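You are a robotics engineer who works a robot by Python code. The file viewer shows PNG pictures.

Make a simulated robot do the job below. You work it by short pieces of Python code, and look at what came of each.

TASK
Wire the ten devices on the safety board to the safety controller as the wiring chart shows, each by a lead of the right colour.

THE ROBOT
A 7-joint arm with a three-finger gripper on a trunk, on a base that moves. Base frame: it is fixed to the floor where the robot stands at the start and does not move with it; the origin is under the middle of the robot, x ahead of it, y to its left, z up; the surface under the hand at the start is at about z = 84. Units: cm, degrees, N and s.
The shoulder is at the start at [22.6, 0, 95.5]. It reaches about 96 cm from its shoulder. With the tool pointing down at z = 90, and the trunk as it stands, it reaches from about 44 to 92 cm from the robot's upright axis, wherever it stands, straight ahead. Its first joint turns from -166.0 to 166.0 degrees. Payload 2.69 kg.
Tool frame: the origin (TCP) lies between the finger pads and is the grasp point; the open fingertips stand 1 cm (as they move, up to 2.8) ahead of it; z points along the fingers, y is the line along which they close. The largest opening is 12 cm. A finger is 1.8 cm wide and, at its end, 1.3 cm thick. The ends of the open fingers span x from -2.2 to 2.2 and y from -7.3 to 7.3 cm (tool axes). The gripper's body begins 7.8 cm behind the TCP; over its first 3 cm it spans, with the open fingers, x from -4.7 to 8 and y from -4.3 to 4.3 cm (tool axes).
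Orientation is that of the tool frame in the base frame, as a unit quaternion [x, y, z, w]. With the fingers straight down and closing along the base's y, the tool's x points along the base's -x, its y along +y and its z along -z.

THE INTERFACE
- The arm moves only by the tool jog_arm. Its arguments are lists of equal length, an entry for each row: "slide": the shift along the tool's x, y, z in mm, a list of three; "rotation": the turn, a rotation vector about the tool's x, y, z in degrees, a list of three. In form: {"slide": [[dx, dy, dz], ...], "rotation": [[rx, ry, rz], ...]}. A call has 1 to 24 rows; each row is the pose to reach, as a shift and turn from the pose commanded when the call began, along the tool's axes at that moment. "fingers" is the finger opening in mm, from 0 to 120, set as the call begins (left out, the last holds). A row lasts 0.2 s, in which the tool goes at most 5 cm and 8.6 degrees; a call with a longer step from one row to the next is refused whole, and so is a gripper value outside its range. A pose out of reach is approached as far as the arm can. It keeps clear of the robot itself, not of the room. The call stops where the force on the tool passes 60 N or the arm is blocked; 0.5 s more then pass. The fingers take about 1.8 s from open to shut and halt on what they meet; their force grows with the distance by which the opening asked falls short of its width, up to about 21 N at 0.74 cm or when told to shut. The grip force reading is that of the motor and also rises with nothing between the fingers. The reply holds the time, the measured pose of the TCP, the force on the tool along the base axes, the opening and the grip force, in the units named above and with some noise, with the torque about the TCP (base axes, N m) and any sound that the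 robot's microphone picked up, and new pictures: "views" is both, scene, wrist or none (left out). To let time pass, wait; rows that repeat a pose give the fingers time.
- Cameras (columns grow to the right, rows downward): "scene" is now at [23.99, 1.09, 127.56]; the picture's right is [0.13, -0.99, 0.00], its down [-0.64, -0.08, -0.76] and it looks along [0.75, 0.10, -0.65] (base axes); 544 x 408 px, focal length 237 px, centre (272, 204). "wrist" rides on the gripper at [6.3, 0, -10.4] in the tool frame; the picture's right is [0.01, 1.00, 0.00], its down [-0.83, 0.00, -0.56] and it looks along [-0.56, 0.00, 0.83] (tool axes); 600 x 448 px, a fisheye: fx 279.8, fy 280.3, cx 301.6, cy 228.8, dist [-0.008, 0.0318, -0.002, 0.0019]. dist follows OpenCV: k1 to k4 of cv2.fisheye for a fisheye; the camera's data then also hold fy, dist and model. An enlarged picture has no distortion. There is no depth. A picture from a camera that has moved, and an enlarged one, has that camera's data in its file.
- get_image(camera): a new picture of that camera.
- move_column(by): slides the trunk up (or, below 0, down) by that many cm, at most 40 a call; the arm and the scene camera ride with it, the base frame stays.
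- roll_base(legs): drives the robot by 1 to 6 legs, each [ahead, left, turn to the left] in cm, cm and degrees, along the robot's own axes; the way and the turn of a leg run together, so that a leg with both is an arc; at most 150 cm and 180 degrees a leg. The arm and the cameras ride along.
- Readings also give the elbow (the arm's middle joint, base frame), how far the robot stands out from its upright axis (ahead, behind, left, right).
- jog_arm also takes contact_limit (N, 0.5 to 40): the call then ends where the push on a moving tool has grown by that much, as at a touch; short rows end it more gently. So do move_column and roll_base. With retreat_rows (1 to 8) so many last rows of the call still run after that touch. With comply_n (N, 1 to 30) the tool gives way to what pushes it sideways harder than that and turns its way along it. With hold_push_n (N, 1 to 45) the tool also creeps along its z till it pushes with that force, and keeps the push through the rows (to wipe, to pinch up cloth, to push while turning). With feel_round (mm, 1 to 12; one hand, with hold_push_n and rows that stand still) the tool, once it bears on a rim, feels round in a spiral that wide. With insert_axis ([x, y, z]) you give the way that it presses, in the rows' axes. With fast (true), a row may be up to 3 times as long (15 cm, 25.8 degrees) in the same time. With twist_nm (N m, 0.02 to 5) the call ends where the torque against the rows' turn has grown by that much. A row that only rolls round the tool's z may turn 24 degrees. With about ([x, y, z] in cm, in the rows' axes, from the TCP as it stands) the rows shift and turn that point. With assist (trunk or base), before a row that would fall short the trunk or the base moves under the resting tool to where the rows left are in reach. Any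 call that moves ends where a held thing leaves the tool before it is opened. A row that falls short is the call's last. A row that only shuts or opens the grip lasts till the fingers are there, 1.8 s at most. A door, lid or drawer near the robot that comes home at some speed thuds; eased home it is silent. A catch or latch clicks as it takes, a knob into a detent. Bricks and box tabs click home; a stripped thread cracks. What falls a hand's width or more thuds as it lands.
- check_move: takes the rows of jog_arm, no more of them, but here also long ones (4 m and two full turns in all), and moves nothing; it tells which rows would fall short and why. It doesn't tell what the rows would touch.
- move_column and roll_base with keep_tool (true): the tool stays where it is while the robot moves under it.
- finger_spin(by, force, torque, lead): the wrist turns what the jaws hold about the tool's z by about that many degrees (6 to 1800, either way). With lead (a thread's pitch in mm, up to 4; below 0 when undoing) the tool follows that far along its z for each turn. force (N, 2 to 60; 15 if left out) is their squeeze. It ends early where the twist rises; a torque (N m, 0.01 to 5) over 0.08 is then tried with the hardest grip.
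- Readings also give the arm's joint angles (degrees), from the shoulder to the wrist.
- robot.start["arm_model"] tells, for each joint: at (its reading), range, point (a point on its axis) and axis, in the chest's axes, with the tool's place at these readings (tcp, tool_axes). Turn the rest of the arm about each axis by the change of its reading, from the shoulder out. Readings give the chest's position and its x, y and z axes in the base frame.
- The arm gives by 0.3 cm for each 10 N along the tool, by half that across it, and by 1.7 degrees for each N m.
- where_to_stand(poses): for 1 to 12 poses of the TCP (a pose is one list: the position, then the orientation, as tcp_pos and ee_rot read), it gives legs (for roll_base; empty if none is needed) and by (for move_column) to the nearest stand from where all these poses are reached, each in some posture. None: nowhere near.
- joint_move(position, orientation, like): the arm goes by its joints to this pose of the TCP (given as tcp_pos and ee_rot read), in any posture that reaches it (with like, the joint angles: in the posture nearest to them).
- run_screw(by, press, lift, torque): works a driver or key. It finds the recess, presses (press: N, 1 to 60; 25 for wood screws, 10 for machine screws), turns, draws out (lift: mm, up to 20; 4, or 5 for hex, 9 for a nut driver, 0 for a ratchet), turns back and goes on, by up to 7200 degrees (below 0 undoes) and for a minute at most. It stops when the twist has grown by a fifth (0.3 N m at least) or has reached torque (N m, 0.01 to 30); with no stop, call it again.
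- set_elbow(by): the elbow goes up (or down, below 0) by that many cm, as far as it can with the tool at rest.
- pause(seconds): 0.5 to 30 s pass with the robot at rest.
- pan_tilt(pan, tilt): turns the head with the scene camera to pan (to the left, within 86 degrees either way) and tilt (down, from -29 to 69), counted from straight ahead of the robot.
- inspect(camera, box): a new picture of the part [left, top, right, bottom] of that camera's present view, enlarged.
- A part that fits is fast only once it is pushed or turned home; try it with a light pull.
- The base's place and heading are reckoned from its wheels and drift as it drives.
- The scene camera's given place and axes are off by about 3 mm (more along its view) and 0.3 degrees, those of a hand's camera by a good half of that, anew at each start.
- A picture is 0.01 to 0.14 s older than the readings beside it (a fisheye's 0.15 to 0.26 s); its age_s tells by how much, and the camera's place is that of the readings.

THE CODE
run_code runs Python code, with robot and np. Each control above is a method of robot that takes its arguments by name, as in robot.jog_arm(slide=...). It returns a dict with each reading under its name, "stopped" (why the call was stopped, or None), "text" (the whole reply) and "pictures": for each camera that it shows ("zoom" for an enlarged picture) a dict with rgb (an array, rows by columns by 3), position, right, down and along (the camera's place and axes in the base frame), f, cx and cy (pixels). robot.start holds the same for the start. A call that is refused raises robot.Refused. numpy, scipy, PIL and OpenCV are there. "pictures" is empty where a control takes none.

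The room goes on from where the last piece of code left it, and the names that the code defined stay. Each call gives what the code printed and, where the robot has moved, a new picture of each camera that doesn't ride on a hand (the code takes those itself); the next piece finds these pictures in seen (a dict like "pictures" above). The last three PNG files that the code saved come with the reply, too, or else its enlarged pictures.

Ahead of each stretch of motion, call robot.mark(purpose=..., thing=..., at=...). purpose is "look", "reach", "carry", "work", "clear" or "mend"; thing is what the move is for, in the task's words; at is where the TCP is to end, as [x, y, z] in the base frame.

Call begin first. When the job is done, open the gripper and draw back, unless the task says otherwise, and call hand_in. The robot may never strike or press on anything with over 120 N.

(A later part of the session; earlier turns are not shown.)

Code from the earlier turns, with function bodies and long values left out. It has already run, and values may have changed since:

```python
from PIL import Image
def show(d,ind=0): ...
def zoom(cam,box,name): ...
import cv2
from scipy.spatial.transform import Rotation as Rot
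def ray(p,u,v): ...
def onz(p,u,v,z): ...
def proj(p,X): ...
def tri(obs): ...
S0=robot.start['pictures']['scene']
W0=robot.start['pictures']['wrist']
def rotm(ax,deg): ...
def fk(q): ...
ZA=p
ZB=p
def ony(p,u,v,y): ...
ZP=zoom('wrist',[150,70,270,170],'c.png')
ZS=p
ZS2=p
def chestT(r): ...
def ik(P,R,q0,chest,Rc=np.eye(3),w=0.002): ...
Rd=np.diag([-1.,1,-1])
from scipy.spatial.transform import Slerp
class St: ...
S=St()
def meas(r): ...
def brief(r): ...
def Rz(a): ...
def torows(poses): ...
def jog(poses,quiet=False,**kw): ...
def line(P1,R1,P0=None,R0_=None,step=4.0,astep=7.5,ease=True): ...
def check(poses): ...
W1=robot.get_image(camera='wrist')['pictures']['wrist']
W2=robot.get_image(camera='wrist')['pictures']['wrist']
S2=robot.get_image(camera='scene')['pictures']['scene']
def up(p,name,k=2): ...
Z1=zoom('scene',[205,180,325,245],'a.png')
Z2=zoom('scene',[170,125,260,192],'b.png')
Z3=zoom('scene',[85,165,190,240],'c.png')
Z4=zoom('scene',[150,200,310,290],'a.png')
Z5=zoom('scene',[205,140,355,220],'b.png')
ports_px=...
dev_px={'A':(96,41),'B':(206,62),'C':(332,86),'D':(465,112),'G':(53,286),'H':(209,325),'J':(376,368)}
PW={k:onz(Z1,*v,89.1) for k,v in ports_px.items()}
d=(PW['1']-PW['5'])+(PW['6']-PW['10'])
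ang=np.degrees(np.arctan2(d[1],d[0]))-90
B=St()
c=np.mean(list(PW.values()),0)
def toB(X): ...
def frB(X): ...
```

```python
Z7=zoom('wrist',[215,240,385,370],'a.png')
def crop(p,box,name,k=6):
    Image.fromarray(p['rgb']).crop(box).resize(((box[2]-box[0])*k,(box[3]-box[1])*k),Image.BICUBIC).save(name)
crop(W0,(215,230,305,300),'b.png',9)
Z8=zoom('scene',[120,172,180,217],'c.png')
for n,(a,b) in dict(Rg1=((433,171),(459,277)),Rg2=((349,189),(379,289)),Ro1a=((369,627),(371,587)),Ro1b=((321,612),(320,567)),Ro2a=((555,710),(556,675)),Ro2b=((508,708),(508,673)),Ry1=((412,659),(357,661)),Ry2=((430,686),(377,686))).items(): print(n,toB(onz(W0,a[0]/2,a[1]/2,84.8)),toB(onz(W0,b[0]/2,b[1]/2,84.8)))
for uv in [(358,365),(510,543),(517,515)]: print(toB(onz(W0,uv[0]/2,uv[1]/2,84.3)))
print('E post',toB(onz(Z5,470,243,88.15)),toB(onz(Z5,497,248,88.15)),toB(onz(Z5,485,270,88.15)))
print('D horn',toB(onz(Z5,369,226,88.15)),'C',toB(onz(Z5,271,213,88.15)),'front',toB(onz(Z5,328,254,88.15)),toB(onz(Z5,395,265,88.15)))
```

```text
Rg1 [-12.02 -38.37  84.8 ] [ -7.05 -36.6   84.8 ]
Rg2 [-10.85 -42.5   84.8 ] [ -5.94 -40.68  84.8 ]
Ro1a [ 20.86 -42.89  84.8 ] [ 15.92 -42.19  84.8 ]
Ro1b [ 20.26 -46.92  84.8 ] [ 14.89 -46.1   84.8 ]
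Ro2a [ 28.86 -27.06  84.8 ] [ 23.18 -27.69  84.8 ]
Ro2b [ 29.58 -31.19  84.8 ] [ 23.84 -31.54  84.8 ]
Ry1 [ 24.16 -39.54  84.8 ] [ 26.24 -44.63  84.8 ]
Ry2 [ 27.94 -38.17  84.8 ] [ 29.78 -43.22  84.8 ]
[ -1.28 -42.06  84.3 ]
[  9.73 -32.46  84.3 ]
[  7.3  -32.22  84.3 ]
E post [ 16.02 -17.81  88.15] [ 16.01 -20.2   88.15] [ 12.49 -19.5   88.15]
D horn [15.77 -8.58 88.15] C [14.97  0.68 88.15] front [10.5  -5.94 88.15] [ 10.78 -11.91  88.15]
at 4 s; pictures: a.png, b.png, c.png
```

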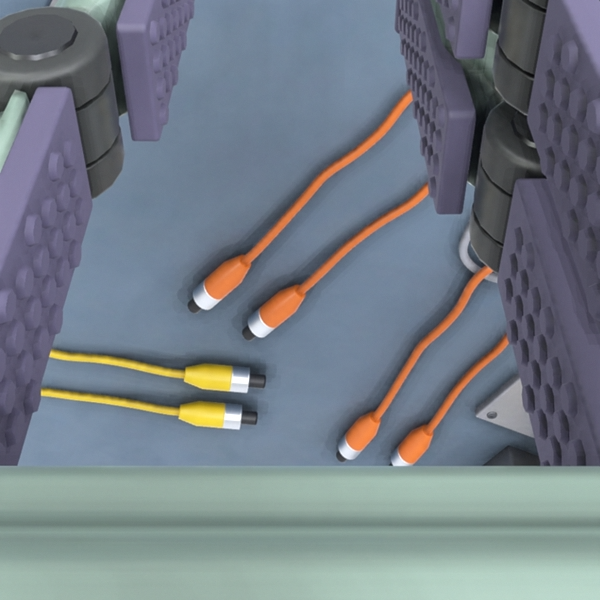

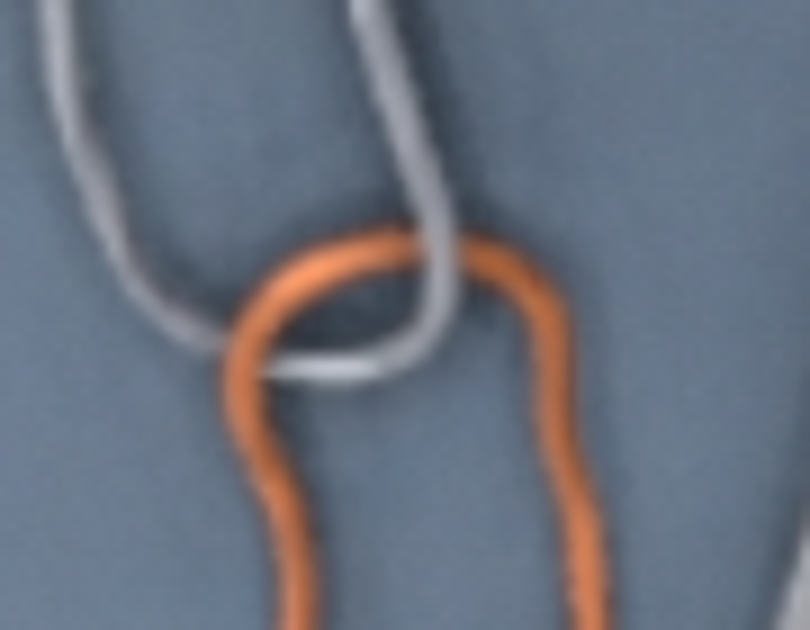

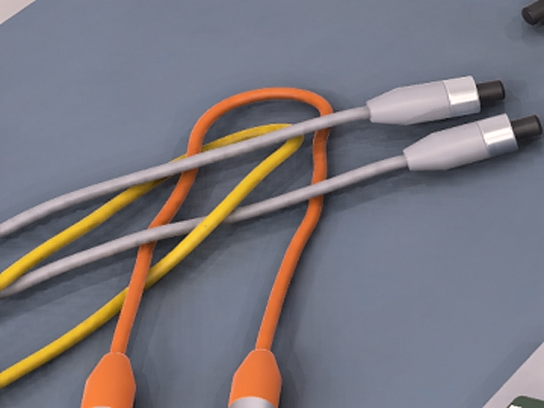

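```python
Z9=zoom('wrist',[230,135,390,295],'a.png')
CAMT=np.array([6.3,0,-10.4])
def toolcam(p,r=None):
    q=dict(p); P,R=(S.P,S.R)
    q['position']=R.T@(np.array(p['position'])-P)
    for k in('right','down','along'): q[k]=R.T@np.array(p[k])
    return q
for i in range(5):
    w=robot.get_image(camera='wrist')['pictures']['wrist']; print(np.round(w['position'],3),np.round(w['right'],4),np.round(w['down'],4))
print(S.last['text'])
def tilt(az,t,camside=1):
    """tool whose body leans by t toward azimuth az (board frame); camera on that side if camside=1"""
    a=np.radians(az);h=np.array([np.cos(a),np.sin(a),0]);t=np.radians(t)
    z=-h*np.sin(t)-np.array([0,0,1])*np.cos(t); x=camside*(h*np.cos(t)-np.array([0,0,1])*np.sin(t))
    return B.R@np.c_[x,np.cross(z,x),z]
def standtest(u,v,hd,tests,q0=np.array([0,110,75,75,65,105,60.])):
    Rc=B.R@Rz(hd); c=frB([u,v,0])+Rc@[12.6,0,103.5]
    for n,P,R in tests:
        q,e=ik(frB(P),R,q0,c,Rc); print(n,np.round(q),round(e,2))
tests=[('Ro1',(17,-42,87),tilt(180,12)),('Ro2',(25,-28,87),tilt(180,12)),('Ry',(25,-42,87),tilt(-68,12)),('Rg',(-9,-37,87),tilt(20,12,-1)),('K',(-12,-19.5,92),tilt(180,0)),('Khi',(-12,-19.5,104),tilt(180,0)),('J',(-12,-9.5,92),tilt(180,0)),('G',(-12,10.5,92),tilt(180,0)),('1',(2,10.5,92),tilt(180,0)),('rw',(0,-15,92),tilt(90,22,-1)),('fw',(-7,0,92),tilt(0,22,-1)),('E',(8,-19.5,92),tilt(0,15,-1))]
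for st in [(-61,-20.5,10.4),(-61,-25,0),(-60,-22,-10)]:
    print(st);standtest(*st,tests)
```

```text
[ 45.36 -49.26 118.51] [-0.34  0.94  0.01] [0.78 0.28 0.55]
[ 45.36 -49.26 118.51] [-0.34  0.94  0.01] [0.78 0.28 0.55]
[ 45.36 -49.26 118.51] [-0.34  0.94  0.01] [0.78 0.28 0.55]
[ 45.36 -49.26 118.51] [-0.34  0.94  0.01] [0.78 0.28 0.55]
[ 45.36 -49.26 118.51] [-0.34  0.94  0.01] [0.78 0.28 0.55]
time: 3.6
tcp_pos: [51.18, -46.9, 108.15]
ee_rot: [-0.173, 0.985, 0.002, -0.001]
wrist_force: [0.0, -0.3, -0.2]
ft_torque: [-0.03, 0.0, 0.02]
grip_width: 3.28
finger_force: 0.1
joint angles: [16.9, 118.9, 82.5, 73.5, 63.4, 104.4, 64.2]
elbow: [51.57, -12.75, 121.25]
joints allow a turn about the tool's z of: [110.0, -230.0]
trunk travel left (down, up): [-61.2, 0.1]
robot x, y, heading: [0.02, 0.26, -0.4]
stands out: [59.4, 30.6, 30.6, 51.9]
chest position: [12.57, 0.04, 103.46]
chest axes: [[1.0, 0.0001, -0.0001], [-0.0001, 1.0, -0.0002], [0.0001, 0.0002, 1.0]]
head pan, tilt: [7.4, 40.6]
(-61, -20.5, 10.4)
Ro1 [ -6. 100.  92.  86.  91.  85. 110.] 0.0
Ro2 [-18.  99.  91.  78.  90.  83. 130.] 0.0
Ry [ 29.  96.  99.  12.  88. 104.  39.] 0.1
Rg [-23.  92.  80. 125.  72.  92.  67.] 0.0
K [-50.  84.  62. 143.  71. 112.  95.] 0.0
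Khi [-47.  97.  47. 131.  53. 115.  95.] 0.0
J [-69.  81.  61. 142.  72. 115. 115.] 0.0
G [-92.  82.  65. 124.  82. 115. 158.] 0.0
1 [-74.  93.  74. 103.  84. 105. 160.] 0.0
rw [-63.  87.  72. 121.  68.  91.  39.] 0.0
fw [-69.  97.  79. 114.  65. 115. 140.] 0.0
E [-33.  93.  77.  94.  73. 112. 124.] 0.0
(-61, -25, 0)
Ro1 [-30. 100.  90.  95.  91.  84. 114.] 0.0
Ro2 [-38.  99.  90.  82.  90.  82. 136.] 0.0
Ry [ -5.  99.  98.  46.  83. 101.  28.] 0.0
Rg [-48.  89.  78. 131.  71.  97.  75.] 0.0
K [-77.  81.  61. 143.  71. 115. 112.] 0.0
Khi [-75.  97.  47. 131.  53. 115. 113.] 0.0
J [-93.  81.  63. 137.  75. 115. 135.] 0.0
G [-105.   83.   66.  113.   88.  115.  172.] 0.71
1 [-86.  89.  72.  93.  90. 108. 172.] 0.7
rw [-81.  83.  69. 116.  69.  99.  50.] 0.0
fw [-86. 100.  82. 107.  69. 115. 156.] 0.0
E [-53.  92.  76.  95.  75. 115. 134.] 0.0
(-60, -22, -10)
Ro1 [-41. 100.  89.  97.  91.  85. 113.] 0.0
Ro2 [-50.  98.  90.  84.  90.  82. 136.] 0.0
Ry [-17. 100.  98.  51.  82. 101.  26.] 0.0
Rg [-60.  87.  77. 133.  72.  99.  74.] 0.0
K [-89.  81.  60. 144.  71. 115. 114.] 0.0
Khi [-88.  97.  47. 132.  53. 115. 115.] 0.0
J [-105.   81.   63.  137.   75.  115.  137.] 0.0
G [-116.   83.   66.  113.   88.  115.  172.] 1.4
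1 [-97.  90.  72.  94.  90. 108. 172.] 1.22
rw [-91.  80.  67. 117.  70. 102.  51.] 0.0
fw [-98. 100.  82. 107.  70. 115. 157.] 0.0
E [-64.  92.  75.  96.  75. 115. 134.] 0.0
at 4 s; pictures: a.png
```

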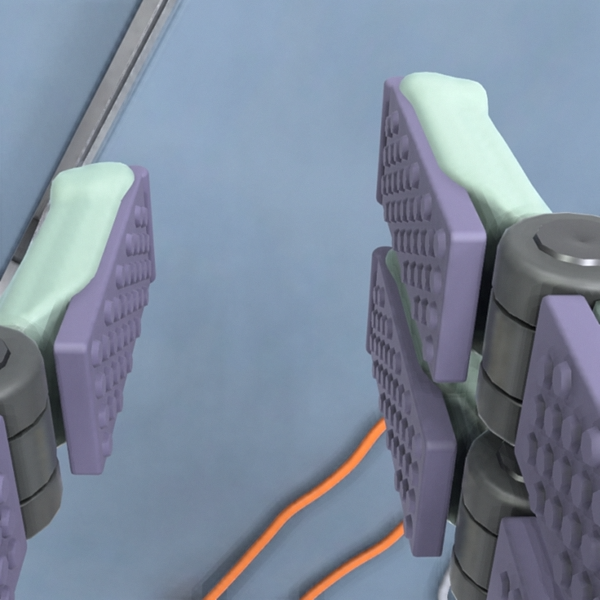

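```python
CAMR=Rd.T@np.c_[W0['right'],W0['down'],W0['along']]
U,_,Vt=np.linalg.svd(CAMR);CAMR=U@Vt
def tcam(p):
    q=dict(p);q['position']=CAMT.copy();q['right'],q['down'],q['along']=CAMR.T;return q
def campose(p):
    M=np.c_[p['right'],p['down'],p['along']];U,_,Vt=np.linalg.svd(M);R=U@Vt@CAMR.T
    return np.array(p['position'])-R@CAMT,R
def onyt(p,u,v,y):
    o,d=ray(tcam(p),u,v);return o+d*(y-o[1])/d[1]
print(campose(W0)[0],campose(W1)[0],campose(W2)[0],np.degrees(Rot.from_matrix(campose(W2)[1]@S.R.T).as_rotvec()),np.degrees(Rot.from_matrix(campose(W1)[1]@Rd.T).as_rotvec()))
crop(Z9,(340,50,520,330),'a.png',4);crop(Z9,(30,140,210,420),'b.png',4)
for uv in [(385,80),(376,197),(373,250),(365,343),(451,233),(437,382),(425,448),(412,556)]: print(uv,onyt(Z9,*uv,1.7))
for uv in [(148,168),(156,278),(86,343),(103,472)]: print(uv,onyt(Z9,*uv,-1.7))
for uv in [(125,137),(101,209),(92,241),(74,303)]: print(uv,onyt(ZA,*uv,6.05))
for uv in [(446,134),(469,218)]: print(uv,onyt(ZB,*uv,-6.05))
```

```text
[ 61.47 -18.79 100.14] [ 61.43 -18.83 108.03] [ 51.25 -47.09 108.1 ] [ 0.17  0.2  -0.16] [-0.   -0.    0.01]
(385, 80) [1.89 1.7  3.13]
(376, 197) [0.09 1.7  3.17]
(373, 250) [-0.75  1.7   3.05]
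(365, 343) [-2.55  1.7   3.19]
(451, 233) [ 2.3   1.7  -2.44]
(437, 382) [ 0.79  1.7  -2.64]
(425, 448) [-0.18  1.7  -2.46]
(412, 556) [-1.73  1.7  -2.48]
(148, 168) [ 0.55 -1.7   3.13]
(156, 278) [-1.36 -1.7   3.23]
(86, 343) [ 1.14 -1.7  -2.5 ]
(103, 472) [-0.58 -1.7  -2.4 ]
(125, 137) [2.04 6.05 0.83]
(101, 209) [0.29 6.05 0.93]
(92, 241) [-0.55  6.05  0.9 ]
(74, 303) [-2.38  6.05  0.86]
(446, 134) [ 0.67 -6.05  0.96]
(469, 218) [-1.12 -6.05  0.9 ]
at 4 s; pictures: a.png, b.png
```

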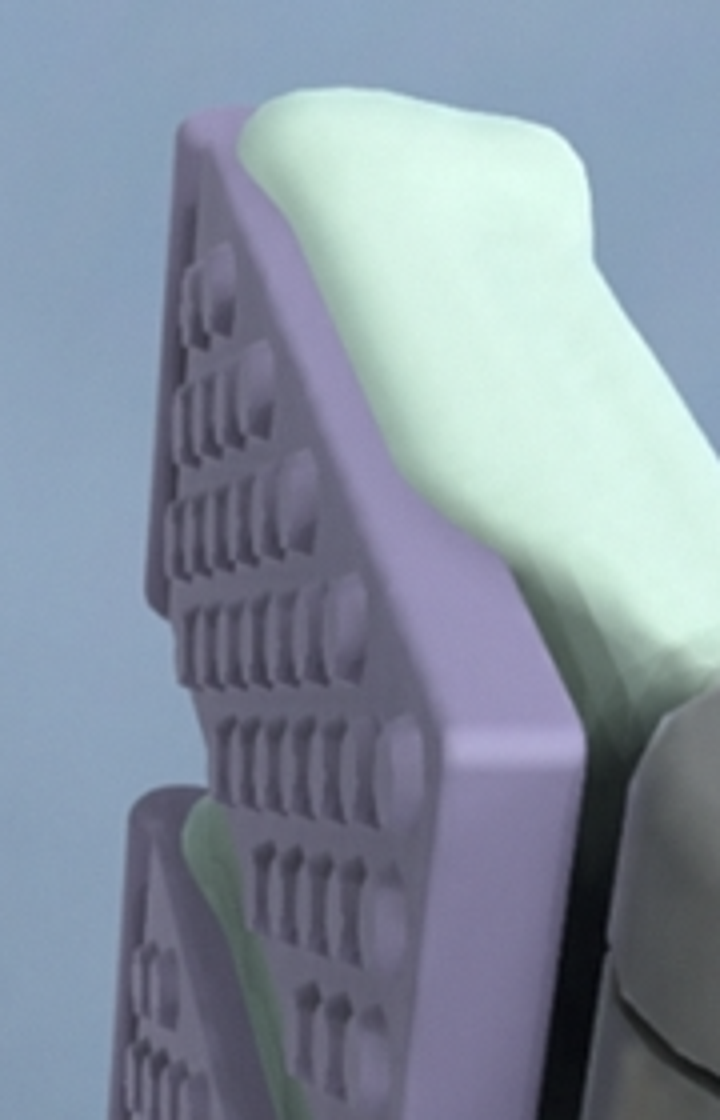

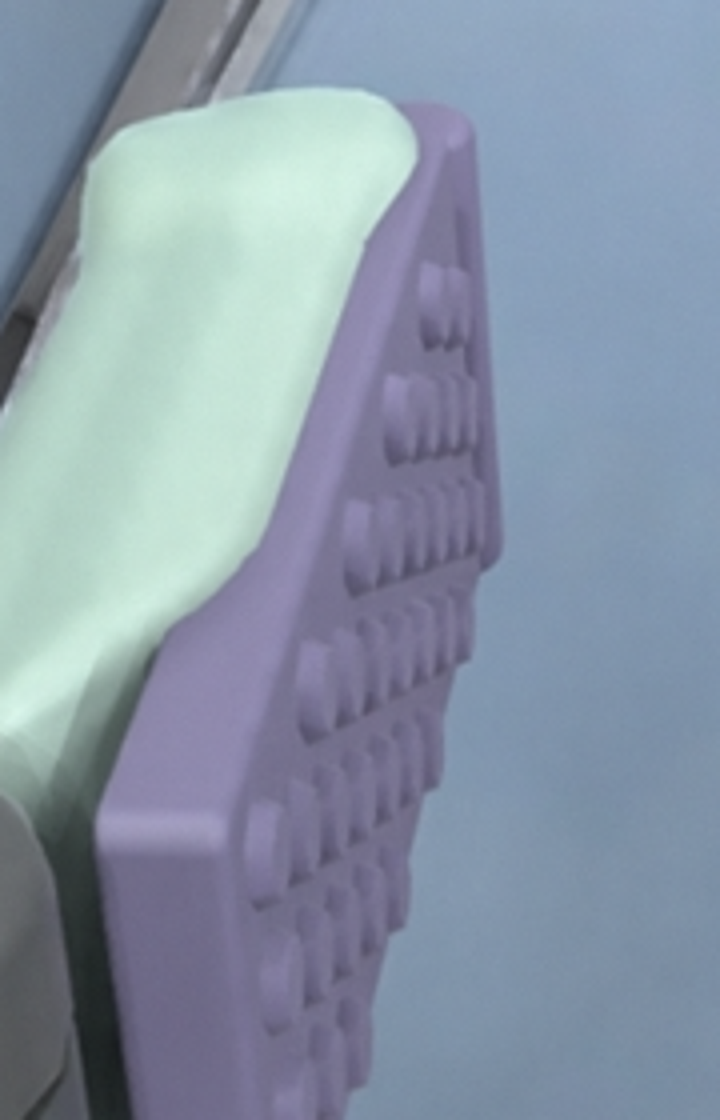

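```python
S.P=S.P+np.array([0.2,-0.03,0.06])
DCAM=np.array([0.18,0,0.1]); TIPZ=2.8
def fixw(p):
    q=dict(p);P,R=campose(p);q['position']=np.array(p['position'])+R@DCAM;q['P']=P;q['R']=R;return q
def wz(box,name=None):
    p=fixw(robot.inspect(camera='wrist',box=[int(round(b)) for b in box])['pictures']['zoom'])
    if name: Image.fromarray(p['rgb']).save(name)
    return p
def wfull(name=None):
    p=fixw(robot.get_image(camera='wrist')['pictures']['wrist'])
    if name: up(p,name)
    return p
def wat(X,half,name=None):
    w=wfull();c=proj(w,X);c=np.clip(c,half,[600-half,448-half]);return wz([c[0]-half,c[1]-half,c[0]+half,c[1]+half],name)
def azB(a):
    a=B.R.T@a;return np.degrees(np.arctan2(a[1],a[0]))
def pickpose(T,a,zs,th=8,L=3.0,xg=0.2,pinside=-1,clr=0.1):
    """T pin tip (base), a axis toward the pin, zs surface height; pinside=+1: camera on the pin side"""
    R=tilt(azB(-a),th,-pinside); t=np.radians(th)
    G=np.array(T)-L*a; G[2]=zs+0.775
    d=(0.775-clr-(2.2+xg)*np.sin(t))/np.cos(t)
    g=np.array([pinside*xg,0,TIPZ-d])
    return G-R@g,R,g
T=frB([20.86,-42.89,84.8]);a=T-frB([15.92,-42.19,84.8]);a/=np.linalg.norm(a)
P,R,g=pickpose(T,a,84.0);print(P,g)
ps=line(P+[0,0,4.5],R)
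print(len(ps),check(ps))
ch=np.array(S.last['chest position']);print(ik(P,R,np.array(S.last['joint angles']),ch))
```

```text
[ 85.   -35.74  87.18] [-0.2   0.    2.46]
10 every row is in reach
(array([  7.61,  99.47,  97.5 ,  45.66,  82.52,  84.7 , 145.57]), np.float64(0.0017947987594591948))
at 4 s; pictures: scene
```

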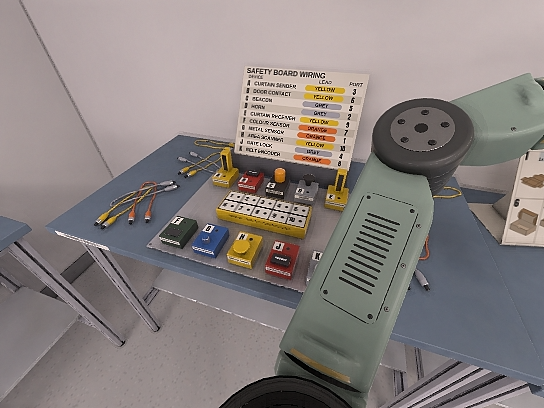

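```python
robot.mark(purpose='reach',thing='orange lead, first plug',at=P.tolist())
r=jog(ps,fingers=27)
w=wfull('a.png');print(w['P']-S.P,np.degrees(Rot.from_matrix(w['R']@S.R.T).as_rotvec()))
z=wat(T-2.5*a,50,'b.png')
```

```text
t 6.1 stop None P [ 84.95 -35.97  91.48] err [-0.05 -0.23 -0.2 ] rerr [ 0.38  0.04 -0.03] F [-0.6, -0.4, 0.0] T [0.0, -0.03, 0.03] w 2.68 0.2 q [9.3, 100.7, 91.7, 41.9, 86.0, 90.3, 147.4]
   > joints allow a turn about the tool's z of: [20.0, -320.0]
[ 0.05 -0.2   0.02] [ 0.18 -0.03 -0.19]
at 6 s; pictures: scene, a.png, b.png
```

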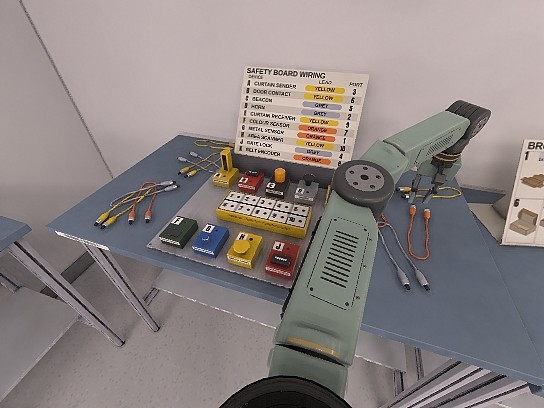

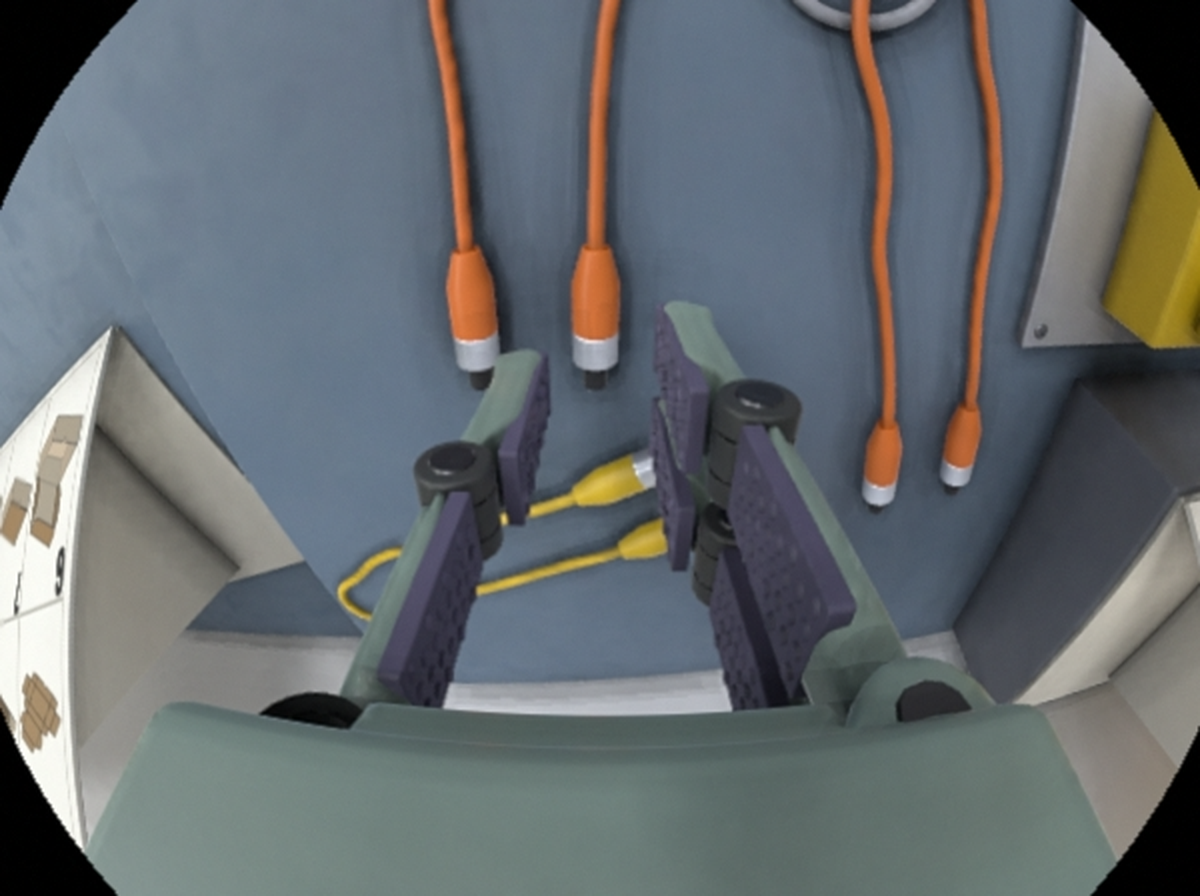

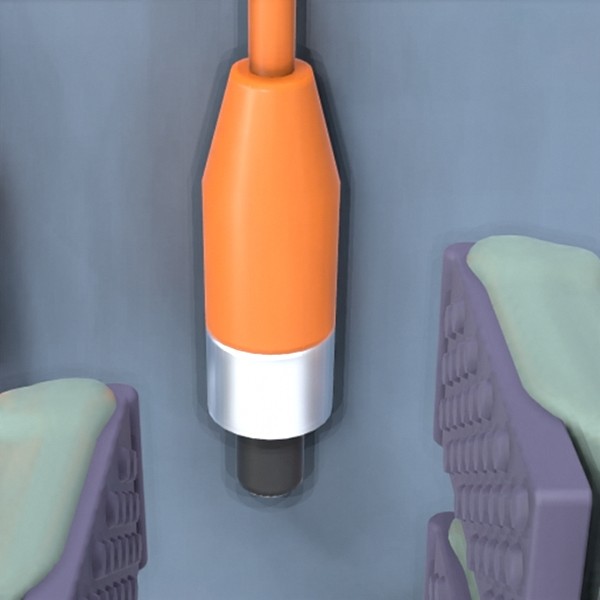

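```python
from scipy.ndimage import gaussian_filter, map_coordinates
from scipy.optimize import minimize
PROF=dict(s1=1.1,s2=2.2,s3=3.8,s4=5.1,r0=0.4,r1=0.76,r2=0.75,r4=0.42)
def projn(p,X):
    d=X-np.array(p['position']);z=d@np.array(p['along'])
    return np.c_[p['cx']+p['f']*(d@np.array(p['right']))/z,p['cy']+p['f']*(d@np.array(p['down']))/z]
def contour(p,T,a,pr=None,parts=None):
    pr=pr or PROF;c=np.array(p['position']);v=c-T;ax=v@a;e1=v-ax*a;dp=np.linalg.norm(e1);e1/=dp;e2=np.cross(a,e1)
    def C(s,r,ph): return T-np.multiply.outer(s,a)+np.multiply.outer(r*np.cos(ph),e1)+np.multiply.outer(r*np.sin(ph),e2)
    out={}
    rear=(-ax>pr['s1'])
    hid=0.0
    if rear: hid=min(1.0,(pr['r1']-pr['r0'])*(-ax-pr['s1'])/dp*1.6)
    for nm,sa,sb,ra,rb in [('pin',0.12,max(0.2,pr['s1']-hid-0.05),pr['r0'],pr['r0']),('col',pr['s1']+.05,pr['s2']-.05,pr['r1'],pr['r1']),('body',pr['s2']+.05,pr['s3']-.05,pr['r2'],pr['r2']),('tap',pr['s3']+.05,pr['s4']-.05,pr['r2']-.012,pr['r4']+.012)]:
        t=np.linspace(0,1,12);s=sa+(sb-sa)*t;r=ra+(rb-ra)*t;k=(rb-ra)/(sb-sa)
        cs=np.clip((r+k*(-ax-s))/dp,-1,1);ph=np.arccos(cs)
        out[nm+'L']=C(s,r,ph);out[nm+'R']=C(s,r,-ph)
    ph=np.linspace(-1.25,1.25,18);o=np.ones(18)
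    out['tip']=C(0.03*o,(pr['r0']-.03)*o,ph if ax<0 else ph+np.pi)
    out['c1']=C(pr['s1']*o,pr['r1']*o,ph);out['c2']=C(pr['s2']*o,pr['r1']*o,ph)
    ph2=np.linspace(0.75,1.5,6);o2=np.ones(6)
    if -ax>pr['s4']: ph2=np.pi-ph2; out['endL']=C(pr['s4']*o2,pr['r4']*o2,ph2);out['endR']=C(pr['s4']*o2,pr['r4']*o2,-ph2)
    else: out['end']=C(pr['s4']*o,pr['r4']*o,ph)
    if parts: out={k:v for k,v in out.items() if k.rstrip('LR') in parts or k in parts}
    return {k:projn(p,v) for k,v in out.items()}
def grads(p,sig):
    I=np.sqrt(p['rgb'].astype(float)/255)
    return [np.stack([gaussian_filter(I[...,c],sig,order=o) for c in range(3)]) for o in((0,1),(1,0))]
def escore(cs,g,sig):
    Ps=[];Ns=[]
    for q in cs.values():
        t=np.gradient(q,axis=0);n=np.c_[-t[:,1],t[:,0]];n/=np.linalg.norm(n,axis=1)[:,None]+1e-9;Ps.append(q);Ns.append(n)
    q=np.vstack(Ps)-0.5;n=np.vstack(Ns);e=0
    for c in range(3):
        gx=map_coordinates(g[0][c],[q[:,1],q[:,0]],order=1);gy=map_coordinates(g[1][c],[q[:,1],q[:,0]],order=1)
        e=e+(gx*n[:,0]+gy*n[:,1])**2
    return np.mean(np.sqrt(np.sqrt(e)*sig+1e-4))
def fitgen(p,fun,x0,steps,sigs=(7,3.5,1.6)):
    x=np.array(x0,float);steps=np.array(steps,float)
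    for sig in sigs:
        g=grads(p,sig)
        for rep in range(2):
            sim=np.vstack([x,x+np.diag(steps*sig/7)])
            s=minimize(lambda y:-escore(fun(y),g,sig),x,method='Nelder-Mead',options=dict(initial_simplex=sim,xatol=2e-3,fatol=1e-5,maxfev=250*len(x)));x=s.x
    return x,-s.fun
def overlay(p,css,name,k=1.5):
    im=cv2.resize(p['rgb'],None,fx=k,fy=k,interpolation=cv2.INTER_CUBIC)
    for cs in css:
        for q in cs.values():
            for u,v in q: cv2.circle(im,(int(u*k),int(v*k)),1,(255,0,255),-1)
    Image.fromarray(im).save(name)
def dirv(az,el=0): az,el=np.radians([az,el]);return np.array([np.cos(az)*np.cos(el),np.sin(az)*np.cos(el),np.sin(el)])
T0=onz(z,270,488,85.15);T0[2]=84.76;az0=np.degrees(np.arctan2(a[1],a[0]))
x,sc=fitgen(z,lambda y:contour(z,np.array([y[0],y[1],84.76]),dirv(y[2])),[T0[0],T0[1],az0],[.1,.1,2]);print(x,sc,T)
keys=list(PROF)
x2,sc=fitgen(z,lambda y:contour(z,np.array([y[0],y[1],84.76]),dirv(y[2]),dict(zip(keys,y[3:]))),list(x)+[PROF[k] for k in keys],[.1,.1,2,.1,.1,.1,.1,.03,.03,.03,.03],sigs=(4,2,1.5));print(x2,sc)
overlay(z,[contour(z,np.array([x2[0],x2[1],84.76]),dirv(x2[2]),dict(zip(keys,x2[3:])))],'a.png')
W0f=fixw(W0);ZPf=fixw(ZP)
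print(tri([(z,271,354),(W0f,369/2,615/2)]), tri([(w,1041/2,331/2),(W0f,597/2,656/2)]))
T1=onz(ZPf,357,178,84.76)
x3,sc=fitgen(ZPf,lambda y:contour(ZPf,np.array([y[0],y[1],84.76]),dirv(y[2]),dict(zip(keys,y[3:]))),[T1[0],T1[1],189]+[PROF[k] for k in keys],[.1,.1,2,.1,.1,.1,.1,.03,.03,.03,.03],sigs=(3,2,1.2));print(x3,sc)
overlay(ZPf,[contour(ZPf,np.array([x3[0],x3[1],84.76]),dirv(x3[2]),dict(zip(keys,x3[3:])))],'b.png')
```

```text
[ 88.05 -37.15 -19.27] 0.33770781586282866 [ 88.35 -36.86  84.8 ]
[ 88.07 -37.15 -19.19   1.1    2.23   3.92   5.14   0.4    0.75   0.76   0.42] 0.36708202511660143
(array([ 86.45, -36.44,  84.79]), [0.14, 0.14]) (array([ 90.76, -19.04,  84.47]), [0.02, 0.02])
[ 56.61 -26.44 189.03   1.1    2.21   3.91   5.1    0.42   0.74   0.75   0.43] 0.3444092755664816
at 6 s; pictures: a.png, b.png
```

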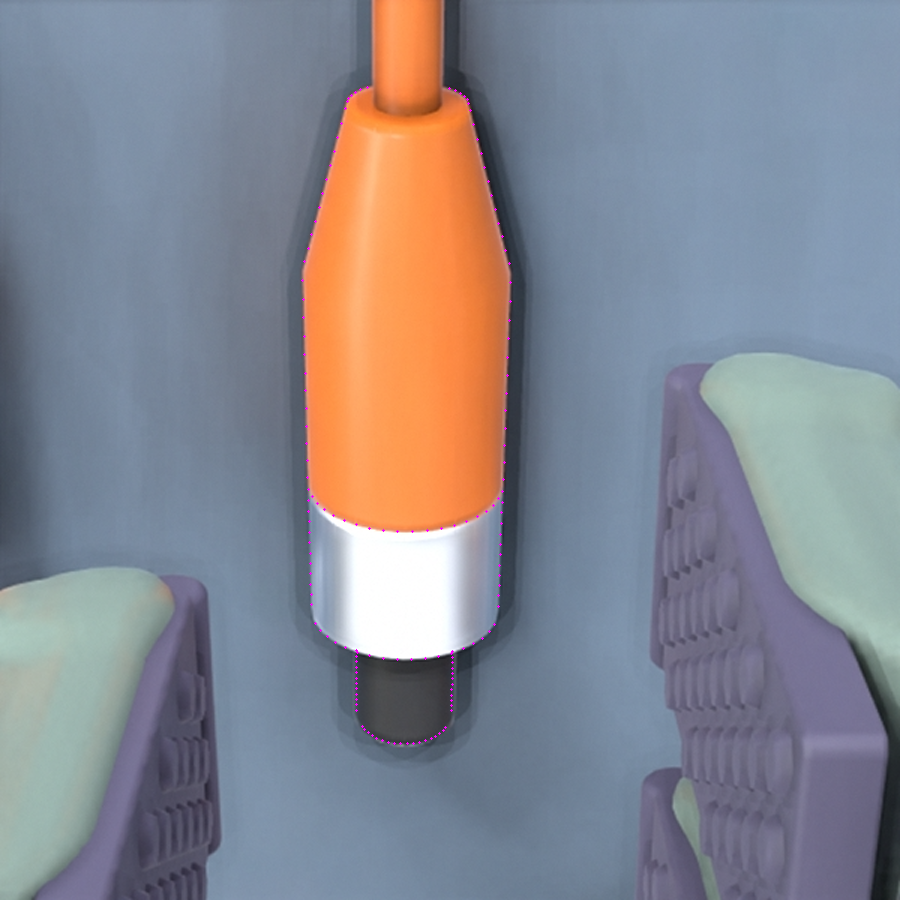

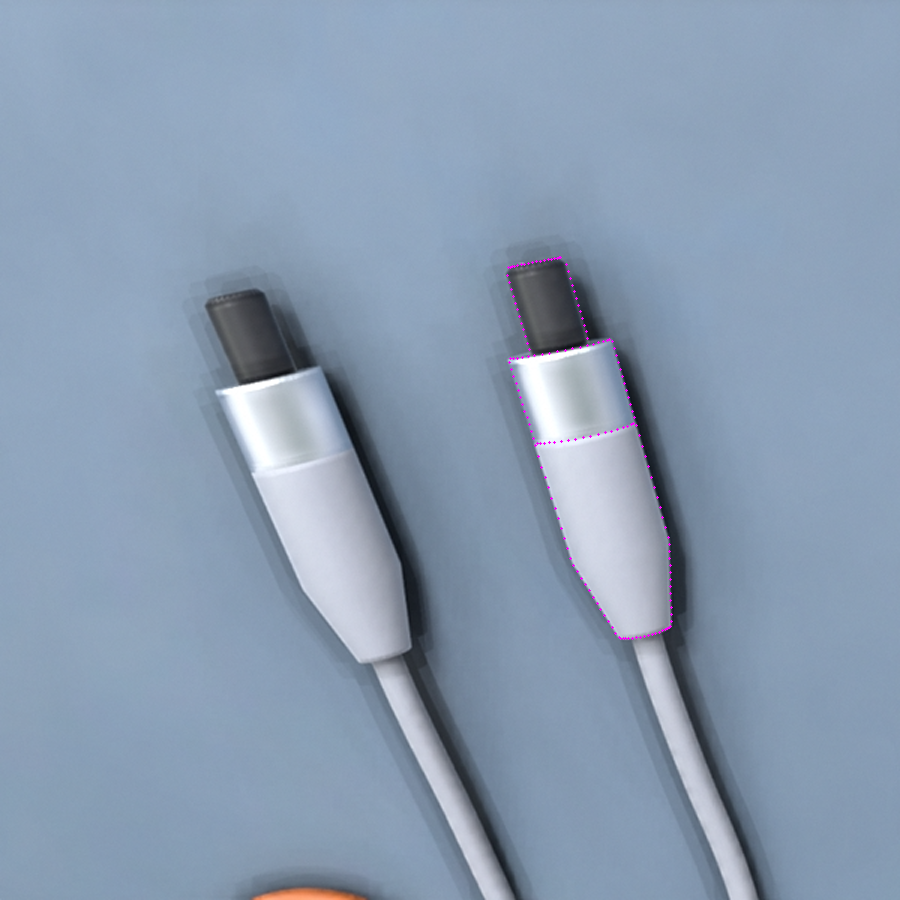

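```python
PROF.update(s1=1.1,s2=2.21,s3=3.9,s4=5.11,r0=0.405,r1=0.745,r2=0.755,r4=0.42)
T=np.array([x2[0],x2[1],84.75]);a=dirv(x2[2])
P,R,g=pickpose(T,a,84.0)
err=w['P']-S.P
Pc=P-err
ps=line(Pc+[0,0,1.0],R,step=2)+line(Pc,R,Pc+[0,0,1.0],R,step=0.5)
r=jog(ps,contact_limit=4)
w=wfull();print(w['P']-P)
z=wat(T-2.5*a,50,'a.png')
x,sc=fitgen(z,lambda y:contour(z,np.array([y[0],y[1],y[3]]),dirv(y[2]),parts=['pin','col','body','tap','c1','c2','tip','end']),[T[0],T[1],x2[2],84.75],[.1,.1,2,.1]);print(x,sc)
overlay(z,[contour(z,np.array([x[0],x[1],x[3]]),dirv(x[2]))],'a.png')
Tt=np.array([x[0],x[1],x[3]]);print(w['R'].T@(Tt-w['P']),w['R'].T@(Tt-3*a-w['P']))
```

```text
t 8.2 stop None P [ 84.61 -35.74  87.18] err [-0.07  0.05  0.02] rerr [ 0.29 -0.07  0.06] F [0.2, -0.4, 0.2] T [0.02, 0.0, -0.01] w 2.68 0.2 q [6.7, 97.6, 92.9, 47.4, 87.3, 86.6, 144.9]
   > joints allow a turn about the tool's z of: [20.0, -320.0]
[-0.08  0.21  0.08]
[ 88.   -36.93 -19.25  84.39] 0.3481126838102189
[-3.1  -0.    3.34] [-0.13  0.    2.92]
at 8 s; pictures: scene, a.png
```

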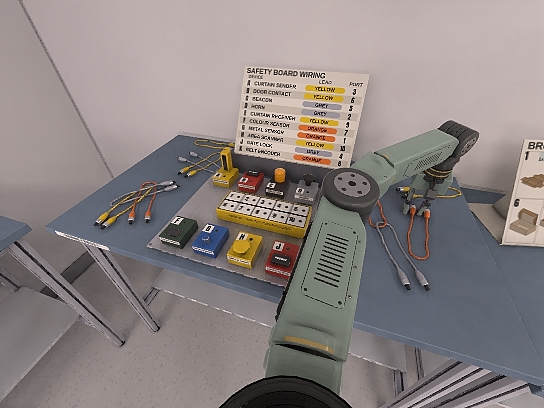

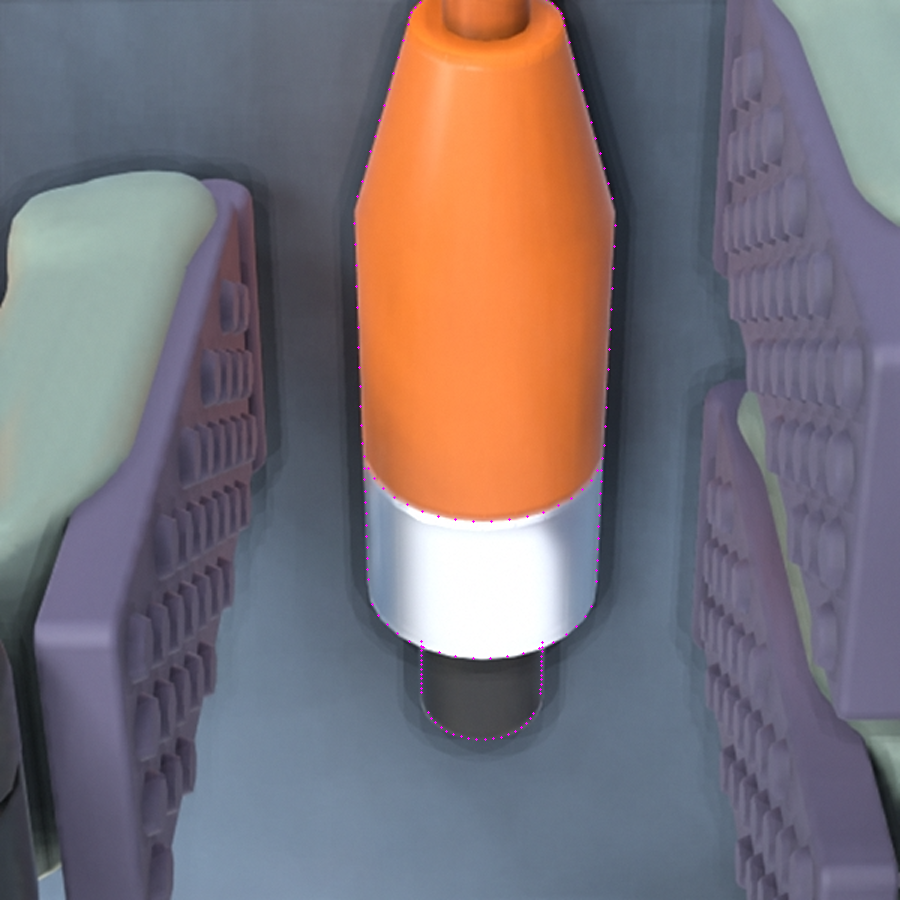

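```python
z1=z
z=wat(T-2.5*a,50,'a.png');print(z['age_s'],z['P'],z1['P'],np.abs(z['rgb'].astype(int)-z1['rgb']).mean())
x,sc=fitgen(z,lambda y:contour(z,np.array([y[0],y[1],y[3]]),dirv(y[2],y[4])),[x[0],x[1],x[2],x[3],0],[.1,.1,2,.1,2]);print(x,sc)
Tt=np.array([x[0],x[1],x[3]]);print(z['R'].T@(Tt-z['P']),z['R'].T@(Tt-3*a-z['P']))
print(z['f'],z['cx'],z['cy'])
for uv,y in [((481,155),1.34),((476,183),1.34),((470,258),1.34),((462,420),1.34),((164,127),-1.34),((178,308),-1.34)]: print(onyt(z,*uv,y)+DCAM)
```

```text
0.225 [ 84.65 -35.78  87.26] [ 84.65 -35.78  87.26] 6.285831481481481
[ 88.01 -36.93 -19.25  84.39   0.07] 0.35001328084423244
[-3.11 -0.    3.35] [-0.14  0.    2.92]
1622.1 327.9 432.1
[0.82 1.34 2.39]
[0.44 1.34 2.66]
[-0.36  1.34  2.78]
[-1.99  1.34  2.6 ]
[ 1.   -1.34  2.54]
[-0.97 -1.34  2.92]
at 8 s; pictures: a.png
```

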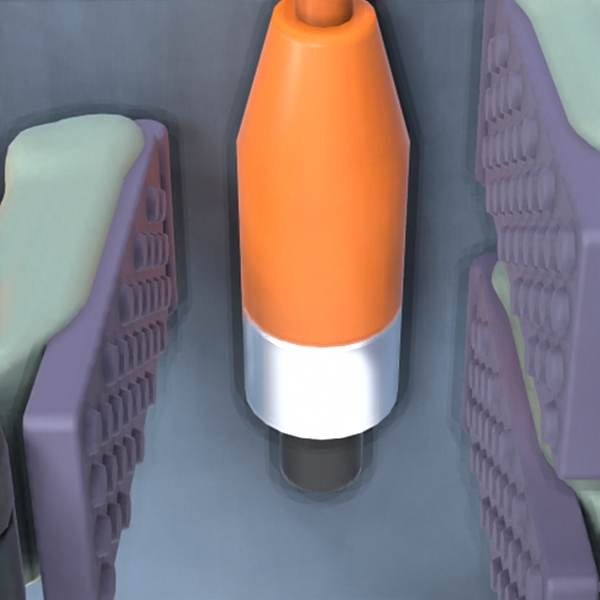

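```python
r=robot.pause(seconds=0.5);brief(r)
z=wat(T-2.5*a,50,'a.png');print(z['age_s'],z['P'])
x,sc=fitgen(z,lambda y:contour(z,np.array([y[0],y[1],y[3]]),dirv(y[2],y[4])),[x[0],x[1],x[2],x[3],0],[.1,.1,2,.1,2]);print(x,sc)
Tt=np.array([x[0],x[1],x[3]]);print(z['R'].T@(Tt-z['P']),z['R'].T@(Tt-3*a-z['P']))
```

```text
t 8.7 stop None P [ 84.58 -35.77  87.18] err [-0.1   0.02  0.02] rerr [0.31 0.04 0.06] F [0.0, 0.2, 1.1] T [0.03, 0.03, -0.04] w 2.68 0.4 q [6.8, 97.6, 92.9, 47.4, 87.2, 86.7, 144.9]
   > mean force: [0.23, 0.79, 0.35]
0.203 [ 84.62 -35.82  87.26]
[ 87.96 -37.1  -19.25  84.76  -0.06] 0.35711128524283015
[-3.19 -0.13  2.97] [-0.22 -0.12  2.55]
at 9 s; pictures: scene, a.png
```

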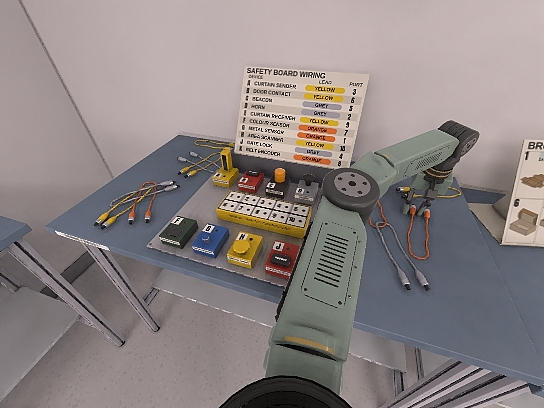

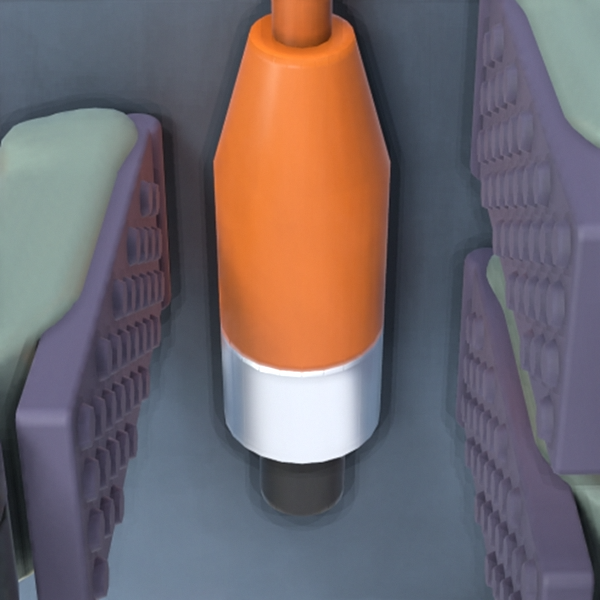

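```python
def settle():
    r=robot.pause(seconds=0.5);S.last=r;return r
def inhand(x0,name='a.png',box=None,parts=None,sigs=(7,3.5,1.6)):
    """x0: tip x,y,z in tool, angle of the axis from tool z toward +x, yaw toward +y"""
    def ax(y): return np.array([np.sin(np.radians(y[3]))*np.cos(np.radians(y[4])),np.sin(np.radians(y[4])),np.cos(np.radians(y[3]))*np.cos(np.radians(y[4]))])
    if box is None:
        wf=dict(W0);wf=tcam(wf);wf['position']=CAMT+DCAM
        c=proj(wf,np.array(x0[:3])-2.3*ax(x0));h=58;box=[c[0]-h,c[1]-h,c[0]+h,c[1]+h]
    zz=wz(box);q=tcam(zz);q['position']=CAMT+DCAM
    x,sc=fitgen(q,lambda y:contour(q,y[:3],ax(y),parts=parts),x0,[.15,.08,.2,4,2],sigs=sigs)
    overlay(q,[contour(q,x[:3],ax(x))],name)
    print('in hand: tip',x[:3],'angle',x[3:],'score',round(sc,3),'G3',x[:3]-3*ax(x))
    return x,ax(x),zz
r=jog([(S.P,S.R)],fingers=12)
settle()
h,ah,zz=inhand([-3.19,0,2.97,-82,0])
```

```text
t 10.4 stop None P [ 84.51 -35.77  87.02] err [-0.17  0.02 -0.14] rerr [-0.06 -0.01  0.15] F [-0.3, 0.4, 0.2] T [0.05, 0.0, 0.01] w 1.53 6.6 q [6.3, 97.5, 92.8, 48.1, 87.2, 86.3, 144.7]
   > mean force: [0.08, 0.51, 0.35]
   > joints allow a turn about the tool's z of: [20.0, -320.0]
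in hand: tip [-3.21  0.    2.93] angle [-81.98   0.13] score 0.371 G3 [-0.24 -0.    2.52]
at 11 s; pictures: scene, a.png
```

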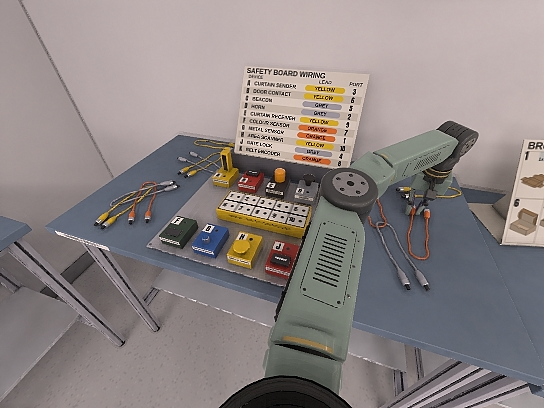

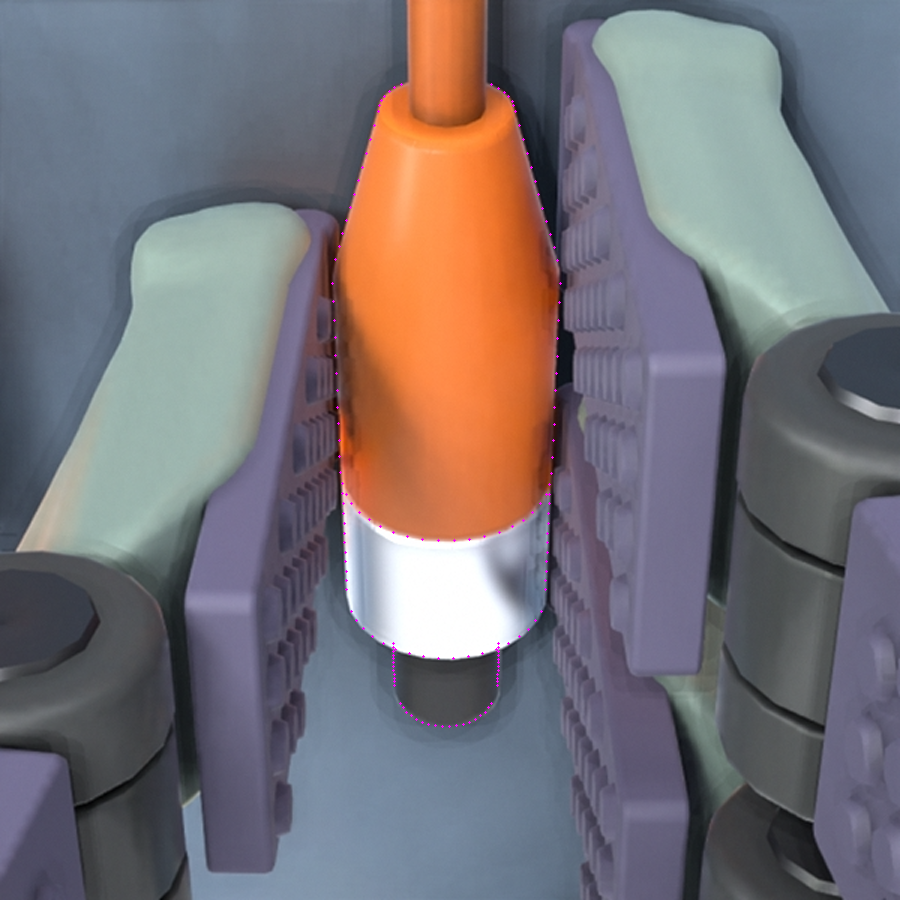

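```python
from scipy.interpolate import PchipInterpolator
def path(wps,step=4.2,astep=8.0,P0=None,R0_=None):
    """smooth path through waypoints [(P,R),...] from the commanded pose"""
    P0=S.P if P0 is None else P0;R0_=S.R if R0_ is None else R0_
    Ps=[P0]+[np.array(p,float) for p,_ in wps];Rs=[R0_]+[r for _,r in wps]
    d=[max(np.linalg.norm(Ps[i+1]-Ps[i])/step,np.degrees(Rot.from_matrix(Rs[i+1]@Rs[i].T).magnitude())/astep,1e-3) for i in range(len(wps))]
    s=np.r_[0,np.cumsum(d)];f=PchipInterpolator(s,np.array(Ps));sl=Slerp(s,Rot.from_matrix(Rs))
    ss=np.linspace(0,s[-1],600);PP=f(ss);RR=sl(ss)
    c=np.maximum(np.linalg.norm(np.diff(PP,axis=0),axis=1)/step,np.degrees((RR[1:]*RR[:-1].inv()).magnitude())/astep);c=np.r_[0,np.cumsum(c)]
    tot=c[-1]
    if tot>2.5:
        n=int(np.ceil(tot+1));w=np.ones(n);w[0]=.5;w[-1]=.5
    else: n=max(1,int(np.ceil(tot)));w=np.ones(n)
    si=np.clip(np.interp(np.cumsum(w)/w.sum()*tot,c,ss),0,s[-1])
    return [(f(t),sl(t).as_matrix()) for t in si]
def run(ps,**kw):
    k=int(np.ceil(len(ps)/24));n=int(np.ceil(len(ps)/k))
    for i in range(0,len(ps),n):
        r=jog(ps[i:i+n],quiet=(i+n<len(ps)),**kw)
        if r['stopped']: break
    return r
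def checkp(ps):
    idx=np.unique(np.round(np.linspace(0,len(ps)-1,min(24,len(ps)))).astype(int));return check([ps[i] for i in idx])
def pivpose(W,az,Gt,L,beta,t,pinside,extra=0):
    """W contact point on the wall (base); az: board azimuth the pin points to"""
    hh=B.R@dirv(az);b=np.radians(beta);r0=0.4
    G=W-(L*np.cos(b)+r0*np.sin(b)-extra)*hh+np.array([0,0,L*np.sin(b)-r0*np.cos(b)])
    R=tilt(az,t,pinside);return G-R@Gt,R
Gt=h[:3]-3*ah
Wc=frB([0,-12.6,88.15])
Ph,Rh=pivpose(Wc+B.R@[0,-1.0,1.2],90,Gt,3,34,26,-1)
mid=frB([9,-30,99])
Rm=Slerp([0,1],Rot.from_matrix([S.R,Rh]))
ps=path([(S.P+[0,0,4],S.R),(mid,Rm(.5).as_matrix()),(Ph+B.R@[0,-1.5,3],Rm(.97).as_matrix()),(Ph,Rh)])
print(len(ps),checkp(ps),toB(Ph))
robot.mark(purpose='carry',thing='orange lead, first plug',at=Ph.tolist())
r=run(ps);settle()
w=wfull('b.png');print(w['P']-S.P)
h,ah,zz=inhand(h)
```

```text
16 every row is in reach [ -0.   -15.42  93.06]
t 14.6 stop None P [72.72 -6.05 92.94] err [-0.1   0.02 -0.12] rerr [ 0.15 -0.04 -0.12] F [0.3, 0.0, 0.1] T [-0.02, -0.02, 0.0] w 1.53 6.2 q [-52.9, 96.3, 80.0, 96.2, 61.2, 84.4, 55.4]
   > joints allow a turn about the tool's z of: [120.0, -240.0]
[ 0.17 -0.04 -0.1 ]
in hand: tip [-3.23 -0.01  2.95] angle [-82.22  -0.2 ] score 0.332 G3 [-0.26  0.01  2.54]
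at 15 s; pictures: scene, b.png, a.png
```

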